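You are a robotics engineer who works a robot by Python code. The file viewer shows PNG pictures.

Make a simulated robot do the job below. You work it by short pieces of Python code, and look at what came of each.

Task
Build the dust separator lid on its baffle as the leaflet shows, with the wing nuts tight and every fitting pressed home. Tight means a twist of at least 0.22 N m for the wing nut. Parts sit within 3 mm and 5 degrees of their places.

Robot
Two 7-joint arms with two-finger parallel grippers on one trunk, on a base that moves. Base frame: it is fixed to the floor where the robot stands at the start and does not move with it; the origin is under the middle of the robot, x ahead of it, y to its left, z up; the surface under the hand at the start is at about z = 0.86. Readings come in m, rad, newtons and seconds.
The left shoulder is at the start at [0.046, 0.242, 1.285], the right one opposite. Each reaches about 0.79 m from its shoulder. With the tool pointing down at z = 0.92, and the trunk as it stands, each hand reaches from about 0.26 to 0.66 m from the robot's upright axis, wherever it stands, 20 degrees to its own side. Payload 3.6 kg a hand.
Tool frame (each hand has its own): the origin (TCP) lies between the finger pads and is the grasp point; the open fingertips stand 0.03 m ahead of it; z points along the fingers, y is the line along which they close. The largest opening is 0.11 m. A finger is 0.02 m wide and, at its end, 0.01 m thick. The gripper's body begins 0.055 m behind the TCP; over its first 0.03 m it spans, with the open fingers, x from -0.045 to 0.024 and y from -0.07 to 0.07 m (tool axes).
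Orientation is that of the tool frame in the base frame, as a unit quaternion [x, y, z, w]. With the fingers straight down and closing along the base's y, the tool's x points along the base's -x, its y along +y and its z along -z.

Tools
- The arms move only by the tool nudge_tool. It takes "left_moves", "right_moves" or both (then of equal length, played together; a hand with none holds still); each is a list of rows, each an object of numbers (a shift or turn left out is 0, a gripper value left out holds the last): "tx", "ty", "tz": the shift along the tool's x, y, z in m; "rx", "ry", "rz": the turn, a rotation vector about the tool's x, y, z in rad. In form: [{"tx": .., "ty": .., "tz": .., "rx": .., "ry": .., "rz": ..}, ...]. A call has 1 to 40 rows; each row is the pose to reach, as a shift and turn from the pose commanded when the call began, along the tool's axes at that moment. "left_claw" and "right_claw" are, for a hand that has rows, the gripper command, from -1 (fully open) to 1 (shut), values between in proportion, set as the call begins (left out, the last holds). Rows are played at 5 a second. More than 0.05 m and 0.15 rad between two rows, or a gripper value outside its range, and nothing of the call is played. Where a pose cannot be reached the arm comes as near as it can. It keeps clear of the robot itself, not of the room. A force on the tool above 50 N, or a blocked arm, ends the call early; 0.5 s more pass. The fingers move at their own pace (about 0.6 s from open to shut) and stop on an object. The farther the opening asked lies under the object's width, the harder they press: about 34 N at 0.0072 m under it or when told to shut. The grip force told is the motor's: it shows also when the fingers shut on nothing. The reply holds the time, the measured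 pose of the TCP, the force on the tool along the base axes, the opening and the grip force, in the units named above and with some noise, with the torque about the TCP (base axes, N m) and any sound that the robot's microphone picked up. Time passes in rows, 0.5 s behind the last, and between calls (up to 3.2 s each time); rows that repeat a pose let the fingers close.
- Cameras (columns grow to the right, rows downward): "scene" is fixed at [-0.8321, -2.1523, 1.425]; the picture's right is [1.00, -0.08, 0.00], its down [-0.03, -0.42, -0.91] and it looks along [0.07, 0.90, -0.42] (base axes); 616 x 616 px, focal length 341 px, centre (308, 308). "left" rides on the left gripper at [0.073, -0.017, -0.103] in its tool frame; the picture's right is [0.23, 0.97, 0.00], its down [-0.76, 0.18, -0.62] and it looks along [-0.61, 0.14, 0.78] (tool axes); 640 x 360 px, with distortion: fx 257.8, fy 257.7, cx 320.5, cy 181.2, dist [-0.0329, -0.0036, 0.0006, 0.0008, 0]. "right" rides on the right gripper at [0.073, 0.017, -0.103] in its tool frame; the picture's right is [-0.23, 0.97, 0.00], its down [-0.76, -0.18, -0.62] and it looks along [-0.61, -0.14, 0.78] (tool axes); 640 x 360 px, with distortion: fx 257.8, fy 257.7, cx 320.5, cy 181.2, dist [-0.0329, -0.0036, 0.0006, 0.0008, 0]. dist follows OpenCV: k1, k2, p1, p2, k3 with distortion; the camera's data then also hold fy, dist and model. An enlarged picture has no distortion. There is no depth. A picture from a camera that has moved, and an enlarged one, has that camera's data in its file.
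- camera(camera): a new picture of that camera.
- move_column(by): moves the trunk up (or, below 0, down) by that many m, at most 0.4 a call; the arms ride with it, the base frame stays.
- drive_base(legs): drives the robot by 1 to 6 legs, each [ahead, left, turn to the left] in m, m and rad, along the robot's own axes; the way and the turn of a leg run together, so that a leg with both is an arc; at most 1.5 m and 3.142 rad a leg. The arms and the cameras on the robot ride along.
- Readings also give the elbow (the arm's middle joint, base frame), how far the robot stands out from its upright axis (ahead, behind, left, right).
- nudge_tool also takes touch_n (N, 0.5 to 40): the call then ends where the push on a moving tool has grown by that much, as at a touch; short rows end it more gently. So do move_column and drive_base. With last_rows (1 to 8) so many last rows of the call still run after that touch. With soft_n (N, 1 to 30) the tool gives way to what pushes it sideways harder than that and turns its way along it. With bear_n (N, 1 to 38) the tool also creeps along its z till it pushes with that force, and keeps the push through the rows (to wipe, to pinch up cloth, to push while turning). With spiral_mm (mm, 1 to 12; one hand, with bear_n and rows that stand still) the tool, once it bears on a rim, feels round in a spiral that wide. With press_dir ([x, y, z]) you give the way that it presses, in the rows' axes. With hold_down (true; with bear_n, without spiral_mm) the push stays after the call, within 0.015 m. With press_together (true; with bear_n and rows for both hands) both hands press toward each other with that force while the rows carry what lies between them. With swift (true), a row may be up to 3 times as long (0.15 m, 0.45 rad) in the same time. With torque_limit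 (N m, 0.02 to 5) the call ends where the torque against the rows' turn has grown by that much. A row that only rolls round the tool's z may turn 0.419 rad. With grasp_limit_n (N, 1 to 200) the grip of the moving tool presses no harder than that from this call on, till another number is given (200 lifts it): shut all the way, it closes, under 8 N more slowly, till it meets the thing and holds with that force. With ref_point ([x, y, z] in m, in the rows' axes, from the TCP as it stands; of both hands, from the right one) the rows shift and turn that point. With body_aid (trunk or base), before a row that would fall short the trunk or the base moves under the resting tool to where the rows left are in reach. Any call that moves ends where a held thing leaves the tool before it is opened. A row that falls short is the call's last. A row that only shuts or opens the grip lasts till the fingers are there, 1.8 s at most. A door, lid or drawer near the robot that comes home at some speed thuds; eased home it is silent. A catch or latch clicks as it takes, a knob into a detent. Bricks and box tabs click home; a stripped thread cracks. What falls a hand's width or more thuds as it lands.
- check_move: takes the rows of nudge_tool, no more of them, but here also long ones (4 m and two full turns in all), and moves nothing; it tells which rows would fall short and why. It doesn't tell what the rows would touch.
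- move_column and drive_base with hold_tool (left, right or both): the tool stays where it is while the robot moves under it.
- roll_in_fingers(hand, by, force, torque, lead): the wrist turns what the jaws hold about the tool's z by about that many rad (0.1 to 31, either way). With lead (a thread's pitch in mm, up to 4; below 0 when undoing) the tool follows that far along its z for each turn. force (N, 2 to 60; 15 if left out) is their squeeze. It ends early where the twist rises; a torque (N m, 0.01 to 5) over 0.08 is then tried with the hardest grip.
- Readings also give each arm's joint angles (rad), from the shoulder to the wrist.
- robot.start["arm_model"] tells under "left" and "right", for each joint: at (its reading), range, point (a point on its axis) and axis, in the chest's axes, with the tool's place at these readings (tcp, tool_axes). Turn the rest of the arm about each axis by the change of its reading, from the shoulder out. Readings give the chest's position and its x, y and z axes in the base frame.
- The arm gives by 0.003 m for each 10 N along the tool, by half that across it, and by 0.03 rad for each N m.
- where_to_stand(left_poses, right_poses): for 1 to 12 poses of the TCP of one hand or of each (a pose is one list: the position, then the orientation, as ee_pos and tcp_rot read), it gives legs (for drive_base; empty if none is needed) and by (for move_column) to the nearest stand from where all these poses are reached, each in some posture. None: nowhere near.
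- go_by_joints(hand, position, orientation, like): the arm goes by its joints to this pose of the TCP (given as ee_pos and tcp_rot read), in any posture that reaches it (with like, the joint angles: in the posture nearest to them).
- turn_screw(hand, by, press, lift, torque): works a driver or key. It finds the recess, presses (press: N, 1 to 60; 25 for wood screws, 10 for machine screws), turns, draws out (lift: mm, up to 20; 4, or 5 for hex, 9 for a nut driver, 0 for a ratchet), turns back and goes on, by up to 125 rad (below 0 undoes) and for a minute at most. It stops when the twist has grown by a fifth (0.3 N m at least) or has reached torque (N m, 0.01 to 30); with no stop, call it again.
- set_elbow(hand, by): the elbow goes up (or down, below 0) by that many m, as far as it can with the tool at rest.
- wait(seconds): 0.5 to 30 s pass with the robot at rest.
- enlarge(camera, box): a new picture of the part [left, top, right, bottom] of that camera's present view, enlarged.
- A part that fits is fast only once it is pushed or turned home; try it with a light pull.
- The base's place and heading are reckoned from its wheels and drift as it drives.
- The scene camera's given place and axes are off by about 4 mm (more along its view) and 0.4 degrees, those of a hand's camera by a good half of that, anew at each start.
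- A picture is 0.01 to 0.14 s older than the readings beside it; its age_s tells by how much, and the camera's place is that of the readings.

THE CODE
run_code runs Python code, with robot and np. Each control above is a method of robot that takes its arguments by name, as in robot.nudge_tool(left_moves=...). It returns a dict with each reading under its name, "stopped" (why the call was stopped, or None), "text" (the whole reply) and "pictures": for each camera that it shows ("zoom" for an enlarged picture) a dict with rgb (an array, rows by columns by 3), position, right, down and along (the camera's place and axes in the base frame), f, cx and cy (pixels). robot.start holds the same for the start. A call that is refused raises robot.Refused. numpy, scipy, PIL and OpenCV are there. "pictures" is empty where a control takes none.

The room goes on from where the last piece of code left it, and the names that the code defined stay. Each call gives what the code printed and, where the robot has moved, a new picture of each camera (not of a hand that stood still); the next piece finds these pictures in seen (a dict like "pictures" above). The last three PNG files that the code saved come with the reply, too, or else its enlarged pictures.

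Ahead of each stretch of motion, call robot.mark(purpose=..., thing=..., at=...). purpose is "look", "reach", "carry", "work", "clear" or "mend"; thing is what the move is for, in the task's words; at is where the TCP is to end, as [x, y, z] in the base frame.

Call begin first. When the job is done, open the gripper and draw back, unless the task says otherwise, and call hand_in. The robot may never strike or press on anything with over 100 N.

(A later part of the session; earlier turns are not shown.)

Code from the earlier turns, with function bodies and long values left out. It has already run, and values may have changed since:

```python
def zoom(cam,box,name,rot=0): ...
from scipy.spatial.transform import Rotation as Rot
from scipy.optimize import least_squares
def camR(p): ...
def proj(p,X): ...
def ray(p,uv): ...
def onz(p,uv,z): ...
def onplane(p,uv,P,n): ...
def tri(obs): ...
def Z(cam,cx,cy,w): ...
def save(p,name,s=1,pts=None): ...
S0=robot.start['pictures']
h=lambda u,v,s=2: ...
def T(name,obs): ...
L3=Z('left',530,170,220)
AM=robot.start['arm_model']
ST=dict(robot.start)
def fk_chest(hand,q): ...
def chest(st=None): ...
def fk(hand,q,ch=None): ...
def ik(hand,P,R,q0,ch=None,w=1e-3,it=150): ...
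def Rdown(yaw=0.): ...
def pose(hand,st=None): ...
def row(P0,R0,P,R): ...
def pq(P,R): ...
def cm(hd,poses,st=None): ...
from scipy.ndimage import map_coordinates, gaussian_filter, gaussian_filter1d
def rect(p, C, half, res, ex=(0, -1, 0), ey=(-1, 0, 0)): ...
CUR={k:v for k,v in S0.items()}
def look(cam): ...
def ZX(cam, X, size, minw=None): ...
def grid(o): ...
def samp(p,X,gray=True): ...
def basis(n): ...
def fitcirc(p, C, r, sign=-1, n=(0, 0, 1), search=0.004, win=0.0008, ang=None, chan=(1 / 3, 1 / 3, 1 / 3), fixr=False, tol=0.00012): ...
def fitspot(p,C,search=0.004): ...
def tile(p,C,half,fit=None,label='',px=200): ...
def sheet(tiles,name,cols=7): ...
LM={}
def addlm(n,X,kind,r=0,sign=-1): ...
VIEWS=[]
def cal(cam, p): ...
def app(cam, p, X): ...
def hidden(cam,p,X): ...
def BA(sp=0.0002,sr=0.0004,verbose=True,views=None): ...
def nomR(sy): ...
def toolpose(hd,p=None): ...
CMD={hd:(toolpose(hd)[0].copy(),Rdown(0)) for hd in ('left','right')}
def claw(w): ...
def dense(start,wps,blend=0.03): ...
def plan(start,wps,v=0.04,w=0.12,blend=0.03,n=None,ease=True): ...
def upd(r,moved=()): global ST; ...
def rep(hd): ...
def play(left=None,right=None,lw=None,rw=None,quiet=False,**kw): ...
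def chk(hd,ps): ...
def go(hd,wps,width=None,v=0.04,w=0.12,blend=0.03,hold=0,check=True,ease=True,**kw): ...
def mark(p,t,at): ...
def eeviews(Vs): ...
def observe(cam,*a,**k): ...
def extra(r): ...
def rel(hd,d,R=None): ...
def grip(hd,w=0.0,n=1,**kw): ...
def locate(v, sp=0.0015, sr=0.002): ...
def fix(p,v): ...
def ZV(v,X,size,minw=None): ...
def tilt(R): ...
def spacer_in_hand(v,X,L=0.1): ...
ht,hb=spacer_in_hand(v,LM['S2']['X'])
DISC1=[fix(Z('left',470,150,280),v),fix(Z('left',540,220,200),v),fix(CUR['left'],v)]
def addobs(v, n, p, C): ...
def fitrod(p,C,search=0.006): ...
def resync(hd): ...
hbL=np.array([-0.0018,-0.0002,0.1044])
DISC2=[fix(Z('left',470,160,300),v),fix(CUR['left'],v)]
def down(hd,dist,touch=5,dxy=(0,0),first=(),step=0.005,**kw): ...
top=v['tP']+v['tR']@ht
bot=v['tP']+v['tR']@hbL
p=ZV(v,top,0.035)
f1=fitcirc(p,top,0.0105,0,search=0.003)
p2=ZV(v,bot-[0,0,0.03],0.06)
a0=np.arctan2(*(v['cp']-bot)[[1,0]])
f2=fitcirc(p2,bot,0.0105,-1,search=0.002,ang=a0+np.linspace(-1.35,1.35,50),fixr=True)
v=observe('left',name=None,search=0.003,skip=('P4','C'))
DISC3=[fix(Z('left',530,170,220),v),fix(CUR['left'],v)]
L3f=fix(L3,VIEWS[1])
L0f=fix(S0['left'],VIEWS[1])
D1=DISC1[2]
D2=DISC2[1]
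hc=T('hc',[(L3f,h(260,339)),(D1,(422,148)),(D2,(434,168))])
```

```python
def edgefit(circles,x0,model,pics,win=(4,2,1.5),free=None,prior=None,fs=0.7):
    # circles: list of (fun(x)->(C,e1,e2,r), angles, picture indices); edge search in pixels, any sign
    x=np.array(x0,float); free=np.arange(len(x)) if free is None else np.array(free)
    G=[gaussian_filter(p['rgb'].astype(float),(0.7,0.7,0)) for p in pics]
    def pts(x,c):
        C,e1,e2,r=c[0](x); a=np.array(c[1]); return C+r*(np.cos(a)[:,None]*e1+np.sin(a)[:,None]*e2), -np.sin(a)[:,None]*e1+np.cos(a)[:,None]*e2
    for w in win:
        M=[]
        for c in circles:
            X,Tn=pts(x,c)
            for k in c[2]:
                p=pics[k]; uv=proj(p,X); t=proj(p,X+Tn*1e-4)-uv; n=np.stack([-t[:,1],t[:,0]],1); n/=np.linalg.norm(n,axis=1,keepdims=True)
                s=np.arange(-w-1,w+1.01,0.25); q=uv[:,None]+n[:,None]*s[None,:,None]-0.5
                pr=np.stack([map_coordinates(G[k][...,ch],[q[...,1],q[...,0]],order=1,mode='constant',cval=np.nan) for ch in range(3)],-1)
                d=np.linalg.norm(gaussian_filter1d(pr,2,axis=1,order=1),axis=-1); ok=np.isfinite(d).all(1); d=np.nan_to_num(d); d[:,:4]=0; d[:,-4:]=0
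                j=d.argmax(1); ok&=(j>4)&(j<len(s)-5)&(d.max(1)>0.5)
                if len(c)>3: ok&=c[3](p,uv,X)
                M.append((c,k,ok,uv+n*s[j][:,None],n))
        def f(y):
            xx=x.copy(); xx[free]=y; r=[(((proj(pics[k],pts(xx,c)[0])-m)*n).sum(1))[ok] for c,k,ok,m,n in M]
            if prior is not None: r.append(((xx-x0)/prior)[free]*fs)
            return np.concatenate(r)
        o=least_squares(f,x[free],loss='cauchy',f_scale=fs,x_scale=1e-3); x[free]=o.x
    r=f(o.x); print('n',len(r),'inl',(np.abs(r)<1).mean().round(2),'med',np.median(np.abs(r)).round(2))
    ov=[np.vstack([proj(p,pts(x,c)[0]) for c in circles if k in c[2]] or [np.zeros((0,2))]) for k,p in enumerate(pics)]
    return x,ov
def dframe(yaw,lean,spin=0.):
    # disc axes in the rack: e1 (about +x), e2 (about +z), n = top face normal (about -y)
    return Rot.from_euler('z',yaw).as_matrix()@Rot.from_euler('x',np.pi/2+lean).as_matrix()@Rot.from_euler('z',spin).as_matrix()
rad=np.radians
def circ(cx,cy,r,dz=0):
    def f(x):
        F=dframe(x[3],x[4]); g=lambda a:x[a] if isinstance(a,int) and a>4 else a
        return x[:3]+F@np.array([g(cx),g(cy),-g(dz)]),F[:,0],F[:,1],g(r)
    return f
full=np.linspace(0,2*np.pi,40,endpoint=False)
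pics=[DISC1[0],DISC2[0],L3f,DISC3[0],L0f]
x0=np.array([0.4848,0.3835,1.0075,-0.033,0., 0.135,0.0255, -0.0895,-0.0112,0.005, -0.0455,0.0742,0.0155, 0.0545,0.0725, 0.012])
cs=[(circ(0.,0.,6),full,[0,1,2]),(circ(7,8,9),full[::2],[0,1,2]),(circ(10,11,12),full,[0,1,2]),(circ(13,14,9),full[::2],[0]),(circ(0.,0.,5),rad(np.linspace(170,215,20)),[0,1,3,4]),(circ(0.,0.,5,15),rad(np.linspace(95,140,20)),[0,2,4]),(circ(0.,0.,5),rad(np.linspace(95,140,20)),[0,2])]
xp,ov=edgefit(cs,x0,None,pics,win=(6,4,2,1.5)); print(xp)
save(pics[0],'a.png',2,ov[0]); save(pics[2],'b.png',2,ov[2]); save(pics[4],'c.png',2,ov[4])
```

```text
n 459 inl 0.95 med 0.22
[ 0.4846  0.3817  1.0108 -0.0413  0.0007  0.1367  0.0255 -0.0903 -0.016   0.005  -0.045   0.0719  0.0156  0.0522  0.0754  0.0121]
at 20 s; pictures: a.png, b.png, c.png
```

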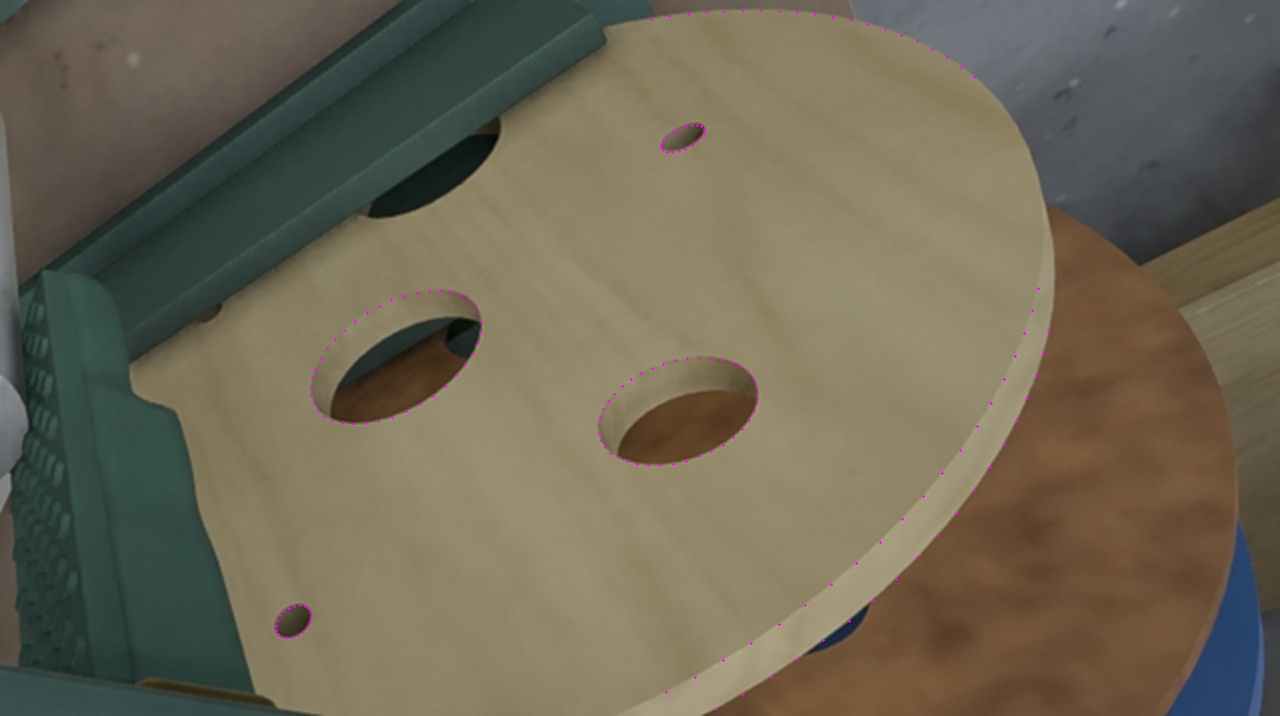

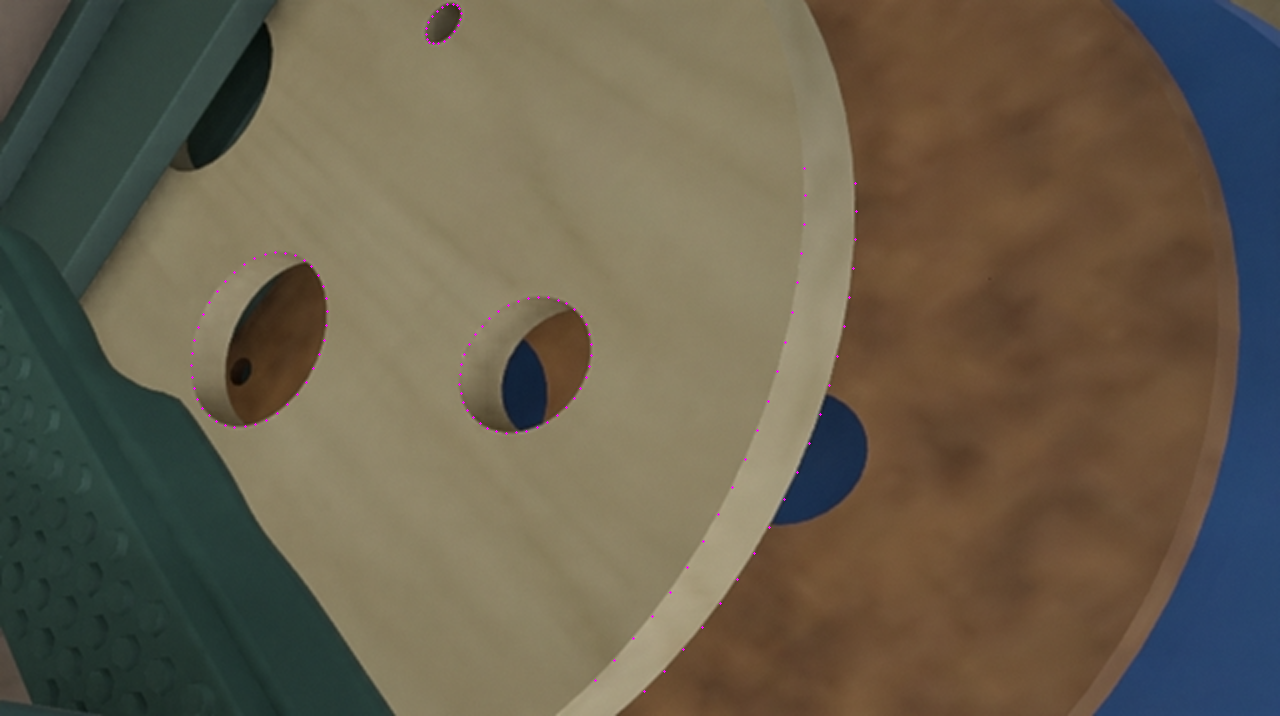

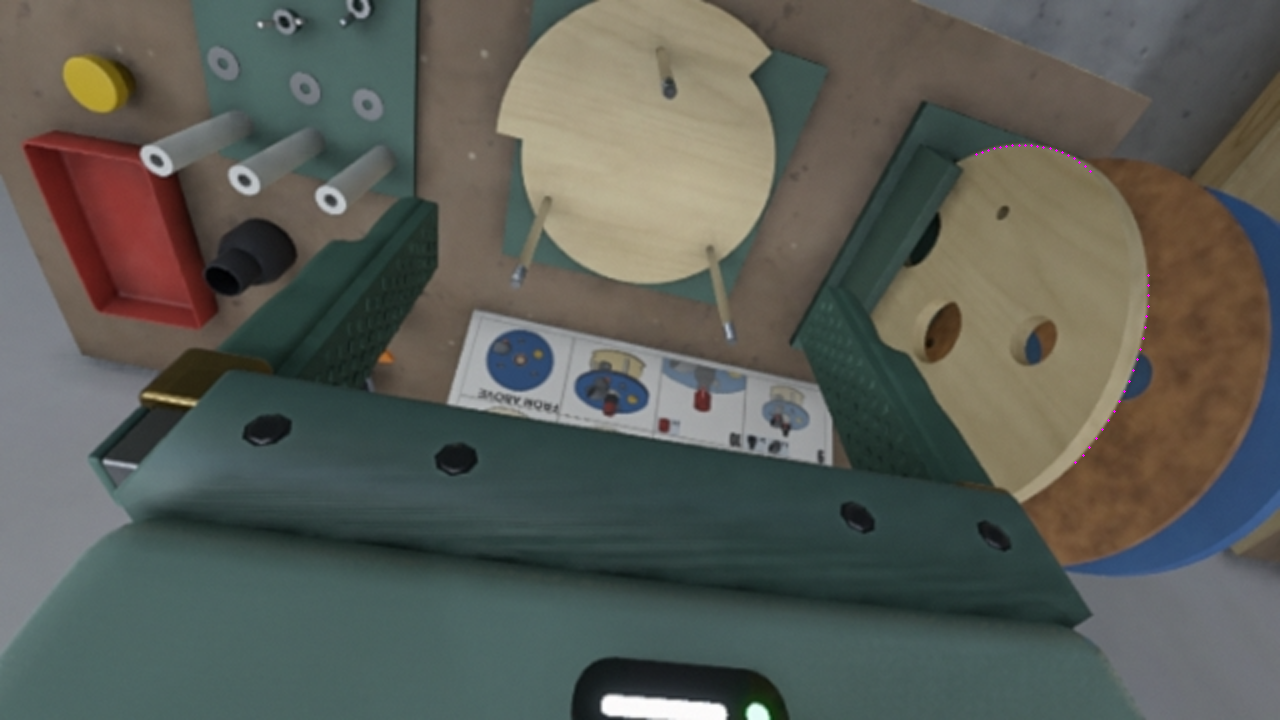

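```python
Fp=dframe(xp[3],0); npl=Fp[:,2]; Cp=xp[:3]
def rimfit(obs,g0):
    def f(x):
        r=[]
        for p,uv,back in obs:
            C=Cp-npl*(x[0]+back*x[3])+Fp[:,0]*x[2]+Fp[:,1]*(x[1]-xp[5]); X=onplane(p,uv,C,npl); r.append(np.linalg.norm(X-C)-x[1])
        return np.r_[r,x[2]*0.1]
    o=least_squares(f,g0,x_scale=1e-3); print(o.x,(o.fun*1000).round(1)); return o.x
gk=rimfit([(L3f,h(*a),1) for a in [(1239,320),(1200,140),(1195,550),(1120,680)]]+[(DISC1[1],h(*a),1) for a in [(1018,120),(990,280),(900,440),(780,560),(600,680)]]+[(DISC1[0],h(*a),0) for a in [(1100,235),(1185,320)]]+[(L0f,h(*a),0) for a in [(1110,158),(1080,564)]]+[(DISC1[1],h(640,638),0),(L3f,h(1216,320),0)],[0.045,0.15,0,0.004])
gb=rimfit([(DISC1[1],h(*a),1) for a in [(1053,330),(1030,480),(950,620)]]+[(DISC1[1],h(*a),0) for a in [(1040,400),(990,510),(880,660)]]+[(L0f,h(*a),0) for a in [(1210,188),(1120,574)]]+[(L0f,h(1250,535),1)],[0.09,0.15,0,0.012])
def Rz(a): return Rot.from_euler('z',a).as_matrix()
def Rx(a): return Rot.from_euler('x',a).as_matrix()
def Ry(a): return Rot.from_euler('y',a).as_matrix()
def graspD(psi,r,t,flip=False):
    # tool pose in the disc's frame (origin: centre of top face)
    u=np.array([np.cos(psi),np.sin(psi),0]); z=-u; y=np.array([0,0,1. if flip else -1.])
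    return u*r+[0,0,-t/2],np.array([np.cross(y,z),y,z]).T
def toolfor(C,F,g): return (np.array(C)+F@g[0],F@g[1])
rods=np.array([LM[n]['X'][:2] for n in 'ABC'])
o=least_squares(lambda x:np.linalg.norm(rods-x[:2],axis=1)-x[2],[0.46,0.15,0.09]); CEN=o.x[:2]; print(o.x,np.degrees(np.arctan2(*(rods-CEN).T[::-1])),np.degrees([np.arctan2(xp[8],xp[7]),np.arctan2(xp[14],xp[13])]))
for psi in (135,145):
  for flip in (False,True):
    g=graspD(rad(psi),0.125,0.012,flip); gp=graspD(rad(psi),0.19,0.012,flip)
    seq=[rel('left',(0,0,0.1)),toolfor(Cp+[0,-0.05,0.06],Fp,gp),toolfor(Cp,Fp,gp),toolfor(Cp,Fp,g),toolfor(Cp+[0,0,0.08],Fp,g),toolfor((0.48,0.33,1.15),dframe(-0.04,-0.5),g),toolfor((0.47,0.24,1.14),dframe(-0.04,-1.1),g),toolfor(np.r_[CEN,1.07],Rz(-0.07),g),toolfor(np.r_[CEN,0.994],Rz(-0.07),g)]
    print(psi,flip,chk('left',seq)); q=ST['left_joint angles']
    for P,R in plan(CMD['left'],seq,v=0.05,w=0.15,blend=0.001)[::1]:
        q,e1,e2=ik('left',P,R,q)
        if any(np.linalg.norm(P-s[0])<0.018 for s in seq[2:]): print('   ',P,q.round(2),round(e1,4),fk('left',q)[2][3].round(2))
```

```text
[0.06   0.1502 0.0009 0.0053] [ 0.2 -0.2  0.4 -0.1  0.   0.3  0.3 -0.3 -0.6  0.1  0.  -0.2  0.5 -0.5  0.1  0.1]
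[ 0.1173  0.1495 -0.0003  0.0127] [ 0.1  0.1 -0.4  0.6 -0.2 -0.1 -0.2 -0.1  0.2 -0. ]
[0.4608 0.1544 0.0921] [-172.5008  -62.334    52.6479] [-169.9759   55.3171]
left hand would fall short: row 2, 3, 4, 9 (row 2: joint 4 at its end (1 is at the shoulder); short by 0.049 m and 0.192 rad; another posture of the arm reaches the last pose; with body_aid the robot looks for a place from which the rows are in reach)
135 False False
    [0.3737 0.3267 1.1886] [ 2.58  1.52 -2.25  2.48 -2.34  1.56 -2.54] 0.0147 [0.09 0.55 1.3 ]
    [0.3965 0.3913 1.1032] [ 2.54  1.89 -2.51  2.41 -2.6   1.26 -2.81] 0.0 [0.01 0.54 1.2 ]
    [0.3961 0.3901 1.1849] [ 2.62  1.83 -2.27  2.4  -2.36  1.46 -2.91] 0.0 [0.03 0.55 1.22]
    [0.3945 0.3842 1.2111] [ 2.72  1.89 -2.25  2.32 -2.07  1.42 -2.9 ] 0.0 [0.03 0.54 1.21]
    [0.3936 0.3812 1.2242] [ 2.77  1.91 -2.25  2.28 -1.95  1.4  -2.88] 0.0 [0.03 0.54 1.2 ]
    [0.3916 0.3682 1.2132] [ 2.79  1.98 -2.3   2.28 -1.88  1.33 -2.83] 0.0 [0.02 0.54 1.18]
    [0.3854 0.3277 1.1772] [ 2.84  2.23 -2.49  2.3  -1.72  1.14 -2.75] 0.0 [0.   0.5  1.11]
    [0.3788 0.2487 1.0024] [ 2.07  1.85 -2.54  2.4  -0.76  0.13 -2.97] 0.0889 [-0.01  0.55  1.23]
    [0.3788 0.2487 0.988 ] [ 2.04  1.82 -2.54  2.4  -0.76  0.1  -2.97] 0.0942 [-0.    0.55  1.24]
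left hand would fall short: row 2, 3, 8, 9 (row 2: joint 4 at its end (1 is at the shoulder); short by 0.037 m and 0.401 rad; another posture of the arm reaches the last pose; with body_aid the robot looks for a place from which the rows are in reach)
135 True False
    [0.3916 0.3139 1.1757] [ 1.43  1.58 -1.17  2.43 -2.12  1.29 -0.15] 0.0 [0.07 0.55 1.29]
    [0.3821 0.3207 1.1825] [ 1.43  1.63 -1.17  2.48 -2.16  1.28  0.02] 0.0 [0.06 0.55 1.29]
    [0.355  0.393  1.1408] [ 2.94  2.26 -2.47  2.48 -2.69  1.86 -0.24] 0.0123 [0.02 0.49 1.1 ]
    [0.3896 0.3916 1.1062] [ 2.6   1.96 -2.53  2.43 -2.61  1.33  0.25] 0.0 [0.01 0.54 1.19]
    [0.3963 0.3907 1.1818] [ 2.7   1.84 -2.35  2.41 -2.41  1.5   0.21] 0.0 [0.03 0.55 1.22]
    [0.3955 0.3877 1.1952] [ 2.75  1.88 -2.32  2.37 -2.26  1.48  0.21] 0.0 [0.03 0.55 1.21]
    [0.3946 0.3848 1.2085] [ 2.8   1.91 -2.31  2.32 -2.13  1.47  0.22] 0.0 [0.03 0.54 1.2 ]
    [0.3938 0.3818 1.2219] [ 2.85  1.93 -2.31  2.28 -2.01  1.46  0.24] 0.0 [0.03 0.54 1.19]
    [0.3919 0.3703 1.215 ] [ 2.87  2.   -2.35  2.28 -1.94  1.41  0.28] 0.0 [0.03 0.53 1.17]
    [0.3856 0.329  1.1783] [ 2.91  2.29 -2.5   2.3  -1.8   1.25  0.38] 0.0 [0.01 0.49 1.09]
    [0.3788 0.2487 1.0027] [ 2.51  2.54 -2.54  2.23 -1.33  1.08  0.01] 0.1211 [-0.09  0.43  1.08]
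    [0.3788 0.2487 0.988 ] [ 2.5   2.54 -2.54  2.21 -1.33  1.09 -0.02] 0.1294 [-0.1   0.43  1.08]
left hand would fall short: row 2, 3, 4, 5, 6 (row 2: joint 4 at its end (1 is at the shoulder); short by 0.086 m and 0.401 rad; another posture of the arm reaches the last pose; with body_aid the robot looks for a place from which the rows are in reach)
145 False False
    [0.3678 0.3196 1.1606] [ 2.7   1.5  -2.54  2.48 -2.47  1.4  -2.38] 0.0364 [0.09 0.55 1.3 ]
    [0.3293 0.3898 1.1249] [ 2.14  2.16 -2.12  2.48 -2.38  0.93 -2.97] 0.0346 [-0.08  0.51  1.2 ]
    [0.3825 0.3919 1.1619] [ 2.51  2.01 -2.29  2.48 -2.53  1.25 -2.9 ] 0.0088 [-0.01  0.53  1.19]
    [0.3815 0.3865 1.1767] [ 2.62  2.06 -2.28  2.48 -2.41  1.31 -2.91] 0.0035 [-0.01  0.53  1.17]
    [0.3796 0.3756 1.2051] [ 2.73  2.11 -2.25  2.45 -2.17  1.32 -2.82] 0.0 [-0.    0.52  1.15]
    [0.3778 0.3635 1.2031] [ 2.77  2.16 -2.29  2.45 -2.11  1.29 -2.76] 0.0 [-0.    0.51  1.13]
    [0.3712 0.3165 1.1711] [ 2.82  2.43 -2.47  2.47 -2.01  1.13 -2.62] 0.0 [-0.02  0.46  1.07]
    [0.3636 0.233  1.0029] [ 2.37  2.54 -2.54  2.37 -1.33  0.8  -2.97] 0.1235 [-0.12  0.43  1.1 ]
    [0.3636 0.233  0.988 ] [ 2.37  2.54 -2.54  2.36 -1.34  0.81 -2.97] 0.1316 [-0.12  0.43  1.1 ]
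left hand would fall short: row 2, 3, 4, 5, 8, 9 (row 2: joint 4 at its end (1 is at the shoulder); short by 0.065 m and 0.698 rad; another posture of the arm reaches the last pose; with body_aid the robot looks for a place from which the rows are in reach)
145 True False
    [0.3763 0.3141 1.1563] [ 1.44  1.71 -1.36  2.48 -2.15  0.95 -0.09] 0.0095 [0.03 0.55 1.29]
    [0.3656 0.3209 1.1617] [ 2.    1.77 -1.86  2.48 -2.18  1.04 -0.05] 0.0224 [0.02 0.55 1.26]
    [0.3305 0.394  1.1191] [ 2.76  2.54 -2.34  2.48 -2.57  1.54 -0.41] 0.0307 [-0.04  0.44  1.05]
    [0.3706 0.3924 1.0909] [ 2.81  2.54 -2.54  2.48 -2.76  1.47 -0.29] 0.0055 [-0.03  0.43  1.05]
    [0.3824 0.3911 1.1646] [ 2.94  2.25 -2.49  2.48 -2.65  1.61 -0.1 ] 0.0082 [0.02 0.5  1.1 ]
    [0.3814 0.3857 1.1786] [ 2.94  2.24 -2.44  2.48 -2.52  1.6   0.01] 0.0028 [0.02 0.5  1.11]
    [0.3795 0.375  1.2066] [ 2.94  2.21 -2.35  2.44 -2.26  1.52  0.21] 0.0 [0.02 0.5  1.11]
    [0.3776 0.362  1.2021] [ 2.94  2.26 -2.37  2.45 -2.2   1.46  0.29] 0.0 [0.02 0.49 1.1 ]
    [0.371  0.3155 1.1705] [ 2.92  2.54 -2.48  2.48 -2.09  1.29  0.45] 0.0 [-0.    0.43  1.04]
    [0.3636 0.233  1.0027] [ 2.36  2.54 -2.54  2.36 -1.29  0.8   0.13] 0.1241 [-0.12  0.43  1.1 ]
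    [0.3636 0.233  0.988 ] [ 2.35  2.54 -2.54  2.34 -1.28  0.82  0.09] 0.1326 [-0.12  0.43  1.1 ]
at 20 s; pictures: scene
```

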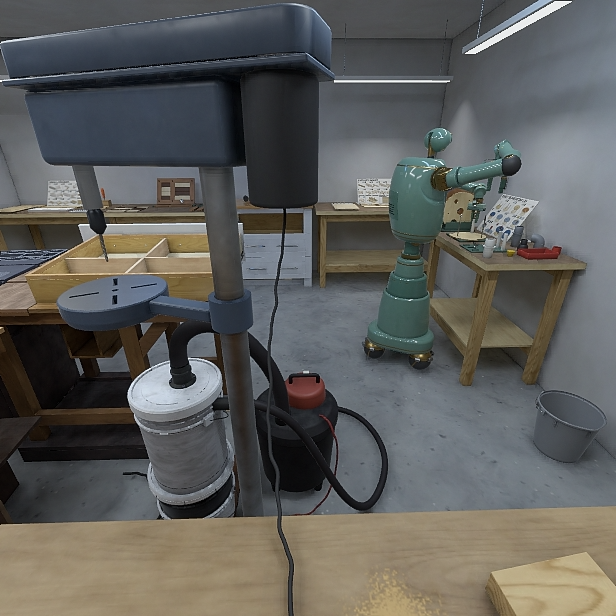

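```python
def ikb(hand,P,R,q0,ch=None,it=60,gain=0.3):
    rg=np.array(AM[hand]['range']); mid=rg.mean(1); hw=(rg[:,1]-rg[:,0])/2
    q,e1,e2=ik(hand,P,R,q0,ch)
    for k in range(it):
        p,Rr,pts,axs=fk(hand,q,ch); J=np.vstack([np.cross(axs,p-pts).T,0.3*axs.T]); nv=np.linalg.svd(J)[2][-1]
        u=(q-mid)/hw; gr=u**7/hw; gr[3]=0; st=-np.clip(gain*np.dot(gr,nv),-0.08,0.08)
        if abs(st)<2e-3 and e1<1e-3: break
        q,e1,e2=ik(hand,P,R,np.clip(q+st*nv,rg[:,0]+.03,rg[:,1]-.03),ch,it=10)
    return q,e1,e2
def seqD(psi,flip,C=Cp,r=0.125,t=0.012,rp=0.175):
    g=graspD(rad(psi),r,t,flip); gp=graspD(rad(psi),rp,t,flip); pre=toolfor(C,Fp,gp)
    mid=Rdown(1.7) if flip else Rdown(0.3)
    return [rel('left',(0,0,0.08)),((0.47,0.3,1.2),mid),(pre[0]+[0.02,0,0.03],pre[1]),pre,toolfor(C,Fp,g),toolfor(C+[0,0,0.075],Fp,g),toolfor((0.49,0.33,1.13),dframe(-0.04,-0.5),g),toolfor((0.475,0.24,1.13),dframe(-0.04,-1.1),g),toolfor(np.r_[CEN,1.07],Rz(-0.045),g),toolfor(np.r_[CEN,0.994],Rz(-0.045),g),toolfor(np.r_[CEN,0.994],Rz(-0.045),gp)]
for psi in (120,125,130):
  for flip in (False,True):
    seq=seqD(psi,flip); print('==',psi,flip); chk('left',seq)
    q=ST['left_joint angles']
    for s in seq:
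        q,e1,e2=ikb('left',*s,q); pts=fk('left',q)[2]; print('   ',s[0],q.round(2),round(e1,4),pts[3].round(2),pts[5].round(2))
```

```text
74  0.69 -1.79  1.55 -2.01  1.69 -2.21] 0.0 [0.3  0.42 1.3 ] [0.52 0.23 1.26]
    (0.47, 0.3, 1.2) [ 2.13  0.92 -1.9   1.7  -1.91  1.95 -2.74] 0.0 [0.24 0.47 1.37] [0.47 0.3  1.39]
    [0.4174 0.3913 1.1924] [ 2.01  1.53 -1.67  2.2  -2.2   1.61 -2.97] 0.0 [0.09 0.55 1.29] [0.32 0.4  1.36]
    [0.3974 0.3913 1.1624] [ 1.73  1.61 -1.48  2.29 -2.23  1.53 -2.91] 0.0 [0.06 0.55 1.29] [0.3  0.4  1.33]
    [0.4224 0.3903 1.1191] [ 1.65  1.54 -1.57  2.22 -2.29  1.37 -2.82] 0.0 [0.08 0.55 1.28] [0.33 0.39 1.28]
    [0.4224 0.3903 1.1941] [ 1.97  1.51 -1.63  2.19 -2.2   1.62 -2.97] 0.0 [0.09 0.55 1.3 ] [0.33 0.39 1.36]
    [0.4298 0.3896 1.2221] [ 0.54  1.64 -0.22  2.01 -1.57  1.27 -2.97] 0.0071 [0.07 0.55 1.31] [0.33 0.46 1.37]
    [0.4165 0.3416 1.1738] [ 2.7   1.84 -2.54  2.07 -1.22  1.02 -2.97] 0.0128 [0.04 0.55 1.21] [0.31 0.48 1.26]
    [0.4032 0.2653 1.064 ] [ 2.33  1.92 -2.54  2.3  -0.85  0.56 -2.97] 0.0796 [-0.01  0.54  1.21] [0.26 0.43 1.17]
    [0.4032 0.2653 0.988 ] [ 2.13  1.78 -2.54  2.31 -0.8   0.33 -2.97] 0.1046 [0.02 0.55 1.24] [0.25 0.41 1.15]
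    [0.3802 0.3097 0.988 ] [ 2.71  2.54 -2.54  2.13 -1.52  1.34 -2.97] 0.105 [-0.05  0.43  1.06] [0.23 0.48 1.12]
== 120 True
    [0.5153 0.2254 1.0667] [ 1.74  0.69 -1.79  1.55 -2.01  1.69 -2.21] 0.0 [0.3  0.42 1.3 ] [0.52 0.23 1.26]
    (0.47, 0.3, 1.2) [ 2.04  0.93 -1.77  1.7  -2.01  2.04 -1.37] 0.0 [0.24 0.48 1.36] [0.47 0.3  1.39]
    [0.4174 0.3913 1.1924] [ 1.85  1.53 -1.52  2.2  -2.2   1.62  0.17] 0.0 [0.09 0.55 1.29] [0.32 0.4  1.36]
    [0.3974 0.3913 1.1624] [ 1.69  1.61 -1.45  2.29 -2.23  1.52  0.23] 0.0 [0.06 0.55 1.29] [0.3  0.4  1.33]
    [0.4224 0.3903 1.1191] [ 1.61  1.54 -1.53  2.22 -2.29  1.37  0.32] 0.0 [0.09 0.55 1.28] [0.33 0.39 1.28]
    [0.4224 0.3903 1.1941] [ 1.75  1.51 -1.41  2.19 -2.21  1.63  0.16] 0.0 [0.09 0.55 1.29] [0.33 0.39 1.36]
    [0.4298 0.3896 1.2221] [ 1.74  1.58 -1.39  1.97 -1.61  1.37  0.09] 0.0 [0.07 0.55 1.29] [0.34 0.47 1.37]
    [0.4165 0.3416 1.1738] [ 1.49  1.66 -1.54  1.98 -0.74  0.87 -0.2 ] 0.0 [0.05 0.55 1.28] [0.33 0.49 1.25]
    [0.4032 0.2653 1.064 ] [ 1.02  1.41 -1.64  1.9   0.23  0.87 -1.2 ] 0.0 [0.11 0.54 1.24] [0.32 0.43 1.06]
    [0.4032 0.2653 0.988 ] [ 0.79  1.25 -1.54  1.69  0.19  1.   -1.35] 0.0 [0.13 0.53 1.19] [0.32 0.43 0.99]
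    [0.3802 0.3097 0.988 ] [ 0.7   1.34 -1.49  1.65  0.1   1.15 -1.36] 0.0 [0.11 0.54 1.2 ] [0.29 0.48 0.99]
== 125 False
left hand would fall short: row 9, 10, 11 (row 9: joint 3, 7 at its end (1 is at the shoulder); short by 0.119 m and 0.436 rad; another posture of the arm reaches the last pose; with body_aid the robot looks for a place from which the rows are in reach)
    [0.5153 0.2254 1.0667] [ 1.74  0.69 -1.79  1.55 -2.01  1.69 -2.21] 0.0 [0.3  0.42 1.3 ] [0.52 0.23 1.26]
    (0.47, 0.3, 1.2) [ 2.13  0.92 -1.9   1.7  -1.91  1.95 -2.74] 0.0 [0.24 0.47 1.37] [0.47 0.3  1.39]
    [0.4045 0.3918 1.1842] [ 1.83  1.62 -1.53  2.3  -2.23  1.49 -2.9 ] 0.0 [0.06 0.55 1.29] [0.3  0.4  1.34]
    [0.3845 0.3918 1.1542] [ 1.44  1.71 -1.27  2.38 -2.24  1.34 -2.8 ] 0.0 [0.03 0.55 1.29] [0.28 0.4  1.31]
    [0.4132 0.3906 1.1132] [ 1.26  1.62 -1.24  2.3  -2.35  1.22 -2.71] 0.0 [0.06 0.55 1.29] [0.3  0.4  1.27]
    [0.4132 0.3906 1.1882] [ 1.39  1.6  -1.08  2.27 -2.22  1.49 -2.89] 0.0 [0.07 0.55 1.29] [0.3  0.4  1.34]
    [0.4205 0.3872 1.217 ] [ 1.42  1.67 -1.12  2.07 -1.58  1.18 -2.96] 0.0 [0.04 0.55 1.3 ] [0.31 0.47 1.35]
    [0.4071 0.3368 1.1711] [ 2.7   1.92 -2.54  2.1  -1.27  0.98 -2.97] 0.0024 [0.02 0.54 1.19] [0.3  0.48 1.24]
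    [0.3937 0.2599 1.064 ] [ 2.28  1.94 -2.54  2.34 -0.83  0.46 -2.97] 0.0726 [-0.02  0.54  1.21] [0.24 0.42 1.17]
    [0.3937 0.2599 0.988 ] [ 2.11  1.8  -2.54  2.33 -0.8   0.28 -2.97] 0.0996 [0.01 0.55 1.24] [0.24 0.41 1.14]
    [0.3669 0.3021 0.988 ] [ 2.65  2.54 -2.54  2.16 -1.49  1.25 -2.97] 0.0983 [-0.07  0.43  1.06] [0.22 0.47 1.11]
== 125 True
    [0.5153 0.2254 1.0667] [ 1.74  0.69 -1.79  1.55 -2.01  1.69 -2.21] 0.0 [0.3  0.42 1.3 ] [0.52 0.23 1.26]
    (0.47, 0.3, 1.2) [ 2.04  0.93 -1.77  1.7  -2.01  2.04 -1.37] 0.0 [0.24 0.48 1.36] [0.47 0.3  1.39]
    [0.4045 0.3918 1.1842] [ 1.73  1.62 -1.43  2.3  -2.23  1.49  0.25] 0.0 [0.06 0.55 1.29] [0.3  0.4  1.34]
    [0.3845 0.3918 1.1542] [ 1.56  1.71 -1.38  2.38 -2.26  1.36  0.33] 0.0 [0.03 0.55 1.29] [0.28 0.4  1.31]
    [0.4132 0.3906 1.1132] [ 1.47  1.61 -1.45  2.3  -2.35  1.24  0.42] 0.0 [0.06 0.55 1.28] [0.3  0.4  1.27]
    [0.4132 0.3906 1.1882] [ 1.6   1.59 -1.3   2.27 -2.23  1.5   0.25] 0.0 [0.07 0.55 1.29] [0.3  0.4  1.34]
    [0.4205 0.3872 1.217 ] [ 1.64  1.66 -1.32  2.07 -1.61  1.21  0.18] 0.0 [0.05 0.55 1.29] [0.31 0.47 1.35]
    [0.4071 0.3368 1.1711] [ 1.48  1.73 -1.57  2.09 -0.7   0.7  -0.16] 0.0 [0.03 0.55 1.29] [0.3  0.48 1.24]
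    [0.3937 0.2599 1.064 ] [ 1.03  1.44 -1.7   2.    0.43  0.79 -1.38] 0.0 [0.1  0.55 1.24] [0.29 0.42 1.06]
    [0.3937 0.2599 0.988 ] [ 0.77  1.28 -1.57  1.78  0.38  0.92 -1.5 ] 0.0 [0.12 0.53 1.19] [0.29 0.42 0.99]
    [0.3669 0.3021 0.988 ] [ 0.64  1.38 -1.49  1.76  0.27  1.06 -1.5 ] 0.0 [0.1  0.54 1.21] [0.27 0.46 0.99]
== 130 False
left hand would fall short: row 9, 10, 11 (row 9: joint 3, 7 at its end (1 is at the shoulder); short by 0.097 m and 0.349 rad; another posture of the arm reaches the last pose; with body_aid the robot looks for a place from which the rows are in reach)
    [0.5153 0.2254 1.0667] [ 1.74  0.69 -1.79  1.55 -2.01  1.69 -2.21] 0.0 [0.3  0.42 1.3 ] [0.52 0.23 1.26]
    (0.47, 0.3, 1.2) [ 2.13  0.92 -1.9   1.7  -1.91  1.95 -2.74] 0.0 [0.24 0.47 1.37] [0.47 0.3  1.39]
    [0.3924 0.3923 1.1749] [ 1.66  1.72 -1.43  2.39 -2.27  1.33 -2.8 ] 0.0 [0.03 0.55 1.29] [0.27 0.4  1.32]
    [0.3724 0.3923 1.1449] [ 1.19  1.82 -1.15  2.46 -2.29  1.09 -2.64] 0.0 [0.01 0.55 1.32] [0.25 0.4  1.29]
    [0.4045 0.391  1.1066] [ 0.95  1.7  -1.04  2.36 -2.43  1.03 -2.54] 0.0 [0.05 0.55 1.3 ] [0.28 0.4  1.25]
    [0.4045 0.391  1.1816] [ 0.67  1.79 -0.53  2.35 -2.16  1.12 -2.66] 0.0 [0.04 0.55 1.34] [0.28 0.4  1.33]
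    [0.4118 0.3843 1.2112] [ 1.03  1.8  -0.85  2.17 -1.48  0.9  -2.87] 0.0 [0.02 0.55 1.33] [0.29 0.46 1.34]
    [0.3982 0.3312 1.1681] [ 2.33  1.87 -2.29  2.19 -1.12  0.73 -2.97] 0.0 [0.   0.55 1.22] [0.28 0.47 1.23]
    [0.3848 0.2536 1.064 ] [ 2.23  1.94 -2.54  2.38 -0.8   0.34 -2.97] 0.0669 [-0.02  0.54  1.21] [0.23 0.41 1.16]
    [0.3848 0.2536 0.988 ] [ 2.07  1.82 -2.54  2.37 -0.78  0.18 -2.97] 0.096 [0.   0.55 1.24] [0.23 0.4  1.14]
    [0.3544 0.2933 0.988 ] [ 2.56  2.54 -2.54  2.21 -1.45  1.13 -2.97] 0.0943 [-0.08  0.43  1.07] [0.2  0.46 1.11]
== 130 True
left hand would fall short: row 9, 10, 11 (row 9: joint 4 at its end (1 is at the shoulder); short by 0.054 m and 2.513 rad; another posture of the arm reaches the last pose; with body_aid the robot looks for a place from which the rows are in reach)
    [0.5153 0.2254 1.0667] [ 1.74  0.69 -1.79  1.55 -2.01  1.69 -2.21] 0.0 [0.3  0.42 1.3 ] [0.52 0.23 1.26]
    (0.47, 0.3, 1.2) [ 2.04  0.93 -1.77  1.7  -2.01  2.04 -1.37] 0.0 [0.24 0.48 1.36] [0.47 0.3  1.39]
    [0.3924 0.3923 1.1749] [ 1.67  1.72 -1.44  2.39 -2.27  1.33  0.34] 0.0 [0.03 0.55 1.29] [0.27 0.4  1.32]
    [0.3724 0.3923 1.1449] [ 1.49  1.8  -1.4   2.46 -2.32  1.18  0.44] 0.0 [0.01 0.55 1.29] [0.25 0.4  1.29]
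    [0.4045 0.391  1.1066] [ 1.36  1.68 -1.43  2.36 -2.44  1.09  0.55] 0.0 [0.04 0.55 1.29] [0.28 0.4  1.25]
    [0.4045 0.391  1.1816] [ 1.48  1.68 -1.24  2.35 -2.25  1.33  0.35] 0.0 [0.04 0.55 1.29] [0.28 0.4  1.33]
    [0.4118 0.3843 1.2112] [ 1.56  1.74 -1.29  2.17 -1.62  1.04  0.27] 0.0 [0.02 0.55 1.29] [0.29 0.46 1.34]
    [0.3982 0.3312 1.1681] [ 1.5   1.78 -1.62  2.19 -0.68  0.54 -0.12] 0.0 [0.01 0.55 1.29] [0.28 0.47 1.23]
    [0.3848 0.2536 1.064 ] [ 1.04  1.47 -1.75  2.09  0.66  0.73 -1.6 ] 0.0 [0.09 0.55 1.24] [0.27 0.4  1.06]
    [0.3848 0.2536 0.988 ] [ 0.74  1.3  -1.6   1.87  0.58  0.87 -1.69] 0.0 [0.11 0.53 1.2 ] [0.27 0.4  0.99]
    [0.3544 0.2933 0.988 ] [ 0.59  1.41 -1.5   1.86  0.45  1.01 -1.67] 0.0 [0.09 0.54 1.21] [0.24 0.44 0.99]
at 20 s; pictures: scene
```

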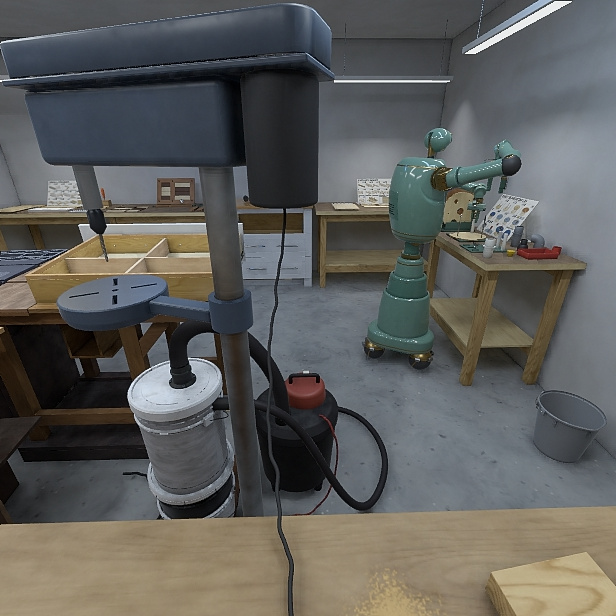

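```python
def cmt(hd,ps):
    t=robot.check_move(**{hd+'_moves':[row(*CMD[hd],P,R) for P,R in ps]})['text']; return t[:170]
def flipseq(psi,C,r,t,rp,sp1,sp2,xm,zf,spin=-0.045):
    g=graspD(rad(psi),r,t,True); gp=graspD(rad(psi),rp,t,True); pre=toolfor(C,Fp,gp)
    fin=toolfor(np.r_[CEN,zf],Rz(spin),g)
    return [rel('left',(0,0,0.08)),((0.47,0.3,1.2),Rdown(1.7)),(pre[0]+[0.02,0,0.03],pre[1]),pre,toolfor(C,Fp,g),toolfor(C+[0,0,0.075],Fp,g),toolfor((xm,0.33,1.13),dframe(-0.04,-0.5,sp1),g),toolfor((xm,0.24,1.13),dframe(-0.04,-1.1,sp2),g),toolfor(np.r_[CEN+[0.01,0.01],1.1],Rz(spin+sp2/2),g),toolfor(np.r_[CEN,1.06],Rz(spin),g),fin,(fin[0]+[-0.055,0.02,0],fin[1])]
for psi in (128,131,134):
    for sp1,sp2,xm in ((0,0,0.48),(-0.1,-0.2,0.48),(-0.15,-0.3,0.48),(-0.1,-0.15,0.5)):
        print(psi,sp1,sp2,xm,cmt('left',flipseq(psi,Cp,0.122,0.012,0.172,sp1,sp2,xm,0.994)))
save(Z('scene',490,175,70),'a.png',1.4)
```

```text
128 0 0 0.48 left hand would fall short: row 9, 10, 11, 12 (row 9: joint 4 at its end (1 is at the shoulder); short by 0.04 m and 2.409 rad; another posture of the arm reaches the las
128 -0.1 -0.2 0.48 left hand would fall short: row 10, 11, 12 (row 10: joint 3, 4, 5 at its end (1 is at the shoulder); short by 0.017 m and 2.147 rad; another posture of the arm reaches th
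128 -0.15 -0.3 0.48 left hand would fall short: row 10, 11, 12 (row 10: joint 3, 4, 5 at its end (1 is at the shoulder); short by 0.018 m and 2.129 rad; another posture of the arm reaches th
128 -0.1 -0.15 0.5 left hand would fall short: row 10, 11, 12 (row 10: joint 3, 4, 5 at its end (1 is at the shoulder); short by 0.017 m and 2.147 rad; another posture of the arm reaches th
131 0 0 0.48 left hand would fall short: row 9, 10, 11, 12 (row 9: joint 4 at its end (1 is at the shoulder); short by 0.04 m and 2.426 rad; another posture of the arm reaches the las
131 -0.1 -0.2 0.48 left hand would fall short: row 10, 11, 12 (row 10: joint 3, 4, 5 at its end (1 is at the shoulder); short by 0.016 m and 2.094 rad; another posture of the arm reaches th
131 -0.15 -0.3 0.48 left hand would fall short: row 10, 11, 12 (row 10: joint 3, 4, 5 at its end (1 is at the shoulder); short by 0.018 m and 2.094 rad; another posture of the arm reaches th
131 -0.1 -0.15 0.5 left hand would fall short: row 10, 11, 12 (row 10: joint 4, 5 at its end (1 is at the shoulder); short by 0.016 m and 2.129 rad; another posture of the arm reaches the l
134 0 0 0.48 left hand would fall short: row 9, 10, 11, 12 (row 9: joint 4 at its end (1 is at the shoulder); short by 0.04 m and 2.443 rad; another posture of the arm reaches the las
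134 -0.1 -0.2 0.48 left hand would fall short: row 9, 10, 11, 12 (row 9: joint 4, 5 at its end (1 is at the shoulder); short by 0.042 m and 2.356 rad; another posture of the arm reaches the
134 -0.15 -0.3 0.48 left hand would fall short: row 10, 11, 12 (row 10: joint 4, 5 at its end (1 is at the shoulder); short by 0.017 m and 2.077 rad; another posture of the arm reaches the l
134 -0.1 -0.15 0.5 left hand would fall short: row 9, 10, 11, 12 (row 9: joint 4, 5 at its end (1 is at the shoulder); short by 0.042 m and 2.286 rad; another posture of the arm reaches the
at 20 s; pictures: scene, a.png
```

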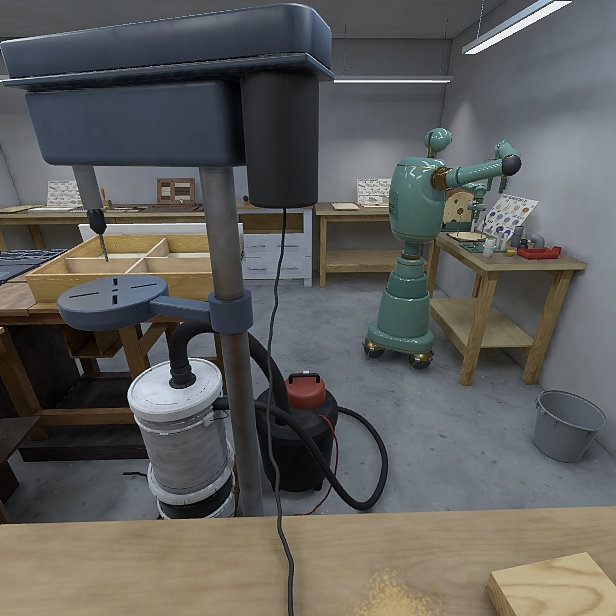

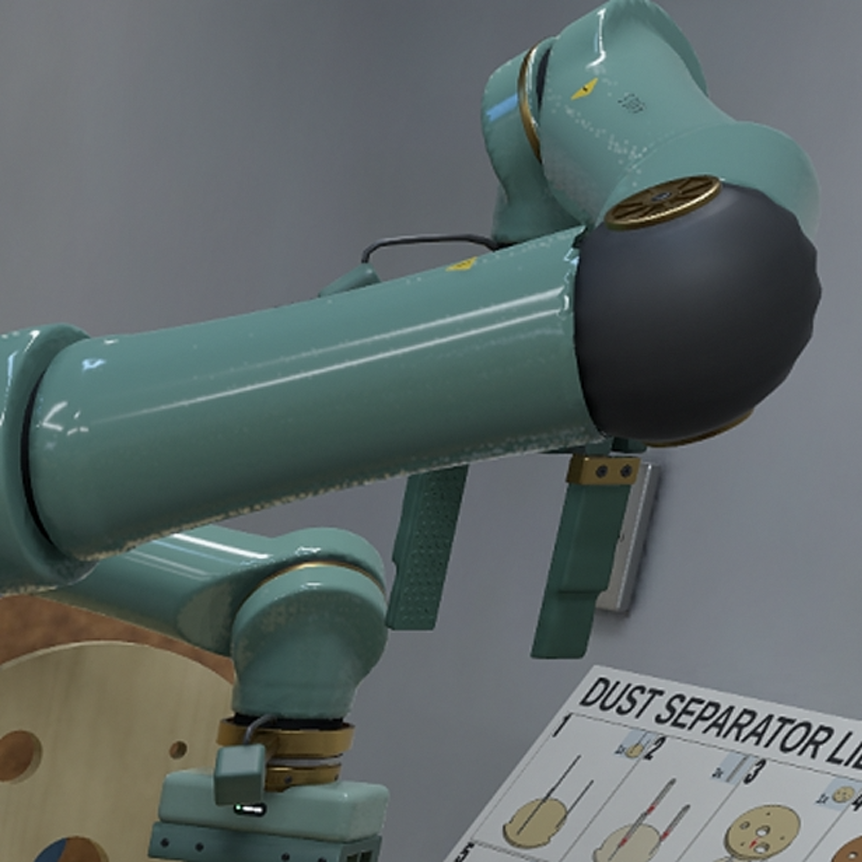

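```python
def test(psi,r,t,C,wp,zf=0.994,spin=-0.045,dense_=True):
    g=graspD(rad(psi),r,t,True); gp=graspD(rad(psi),r+0.05,t,True); pre=toolfor(C,Fp,gp)
    fin=toolfor(np.r_[CEN,zf],Rz(spin),g)
    head=[rel('left',(0,0,0.08)),((0.47,0.3,1.2),Rdown(1.7)),(pre[0]+[0.02,0,0.03],pre[1]),pre,toolfor(C,Fp,g),toolfor(C+[0,0,0.075],Fp,g)]
    w=[toolfor(c,dframe(-0.04,a,s),g) for c,a,s in wp]+[toolfor(np.r_[CEN,1.07],Rz(spin),g)]
    mid=plan(head[-1],w,v=0.03,w=0.09,blend=0.05)
    return len(mid),cmt('left',head+mid+[fin,(fin[0]+[-0.055,0.02,0],fin[1])])
for psi in (125,128,131):
    for wp in ([((0.49,0.33,1.13),-0.5,0),((0.475,0.24,1.13),-1.1,0)],
               [((0.49,0.32,1.12),-0.5,0),((0.47,0.2,1.12),-1.1,0)],
               [((0.51,0.33,1.13),-0.5,-0.3),((0.49,0.2,1.13),-1.2,-0.4),((0.47,0.16,1.09),-1.57,-0.3)],
               [((0.49,0.33,1.16),-0.5,0),((0.475,0.24,1.2),-1.1,-0.1),((0.47,0.17,1.2),-1.57,-0.1)]):
        print(psi,test(psi,0.122,0.012,Cp,wp))
```

```text
125 (20, 'every row is in reach')
125 (20, 'every row is in reach')
125 (24, 'every row is in reach')
125 (24, 'every row is in reach')
128 (20, 'left hand would fall short: row 25, 26, 27, 28 (row 25: joint 4, 5 at its end (1 is at the shoulder); short by 0.007 m and 2.234 rad; another posture of the arm reaches t')
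128 (20, 'left hand would fall short: row 25, 26, 27, 28 (row 25: joint 4, 5 at its end (1 is at the shoulder); short by 0.006 m and 2.234 rad; another posture of the arm reaches t')
128 (24, 'left hand would fall short: row 30, 31, 32 (row 30: joint 3, 4, 5 at its end (1 is at the shoulder); short by 0.003 m and 2.182 rad; another posture of the arm reaches th')
128 (24, 'left hand would fall short: row 29, 30, 31, 32 (row 29: joint 4 at its end (1 is at the shoulder); short by 0.008 m and 2.234 rad; another posture of the arm reaches the ')
131 (20, 'left hand would fall short: row 24, 25, 26, 27, 28 (row 24: joint 4 at its end (1 is at the shoulder); short by 0.009 m and 2.286 rad; another posture of the arm reaches ')
131 (20, 'left hand would fall short: row 24, 25, 26, 27, 28 (row 24: joint 4 at its end (1 is at the shoulder); short by 0.007 m and 2.286 rad; another posture of the arm reaches ')
131 (24, 'left hand would fall short: row 29, 30, 31, 32 (row 29: joint 4, 5 at its end (1 is at the shoulder); short by 0.005 m and 2.147 rad; another posture of the arm reaches t')
131 (24, 'left hand would fall short: row 26, 27, 28, 29, 30, 31, 32 (row 26: joint 4 at its end (1 is at the shoulder); short by 0.01 m and 2.217 rad; another posture of the arm r')
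at 20 s; pictures: scene
```

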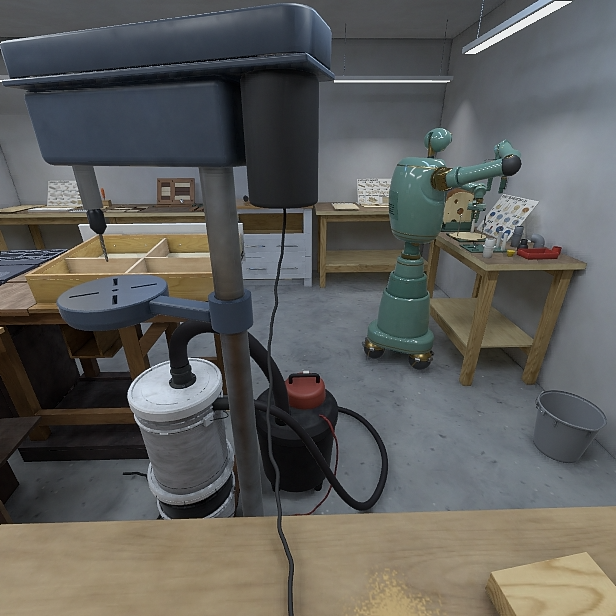

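```python
def rows(hd,ps):
    out=[]; prev=np.zeros(3)
    for P,R in ps:
        d=row(*CMD[hd],P,R); r=np.array([d['rx'],d['ry'],d['rz']]); a=np.linalg.norm(r)
        if a>1e-6:
            c=[r*(a+2*np.pi*k)/a for k in (-1,0,1)]; r=min(c,key=lambda x:np.linalg.norm(x-prev))
        elif np.linalg.norm(prev)>np.pi: r=prev/np.linalg.norm(prev)*2*np.pi
        prev=r; d.update(rx=float(r[0]),ry=float(r[1]),rz=float(r[2])); out.append(d)
    return out
def cmt(hd,ps): return robot.check_move(**{hd+'_moves':rows(hd,ps)})['text'][:260]
def chk(hd,ps):
    t=cmt(hd,ps); ok=t.startswith('every row')
    if not ok: print(t)
    return ok
def play(left=None,right=None,lw=None,rw=None,quiet=False,**kw):
    a={}
    for hd,ps,wd in (('left',left,lw),('right',right,rw)):
        if ps is None: continue
        a[hd+'_moves']=rows(hd,ps)
        if wd is not None: a[hd+'_claw']=claw(wd)
    r=robot.nudge_tool(**a,**kw); upd(r); extra(r)
    for hd,ps in (('left',left),('right',right)):
        if ps is None: continue
        CMD[hd]=(np.array(ps[-1][0],float),ps[-1][1])
        if not quiet: rep(hd)
    return r
def extra(r):
    std=('time_s','left_','right_','trunk travel','robot x','stands out','chest ','at ','left joints allow','right joints allow')
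    s=[l for l in r['text'].split('\n') if not l.startswith(std)]
    if s: print('>>',s)
    elif r['stopped']: print('>>',r['stopped'])
for psi in (128,131,134):
    for wp in ([((0.49,0.33,1.13),-0.5,0),((0.475,0.24,1.13),-1.1,0)],):
        print(psi,test(psi,0.122,0.012,Cp,wp))
```

```text
128 (20, 'every row is in reach')
131 (20, 'every row is in reach')
134 (20, 'every row is in reach')
at 20 s; pictures: scene
```

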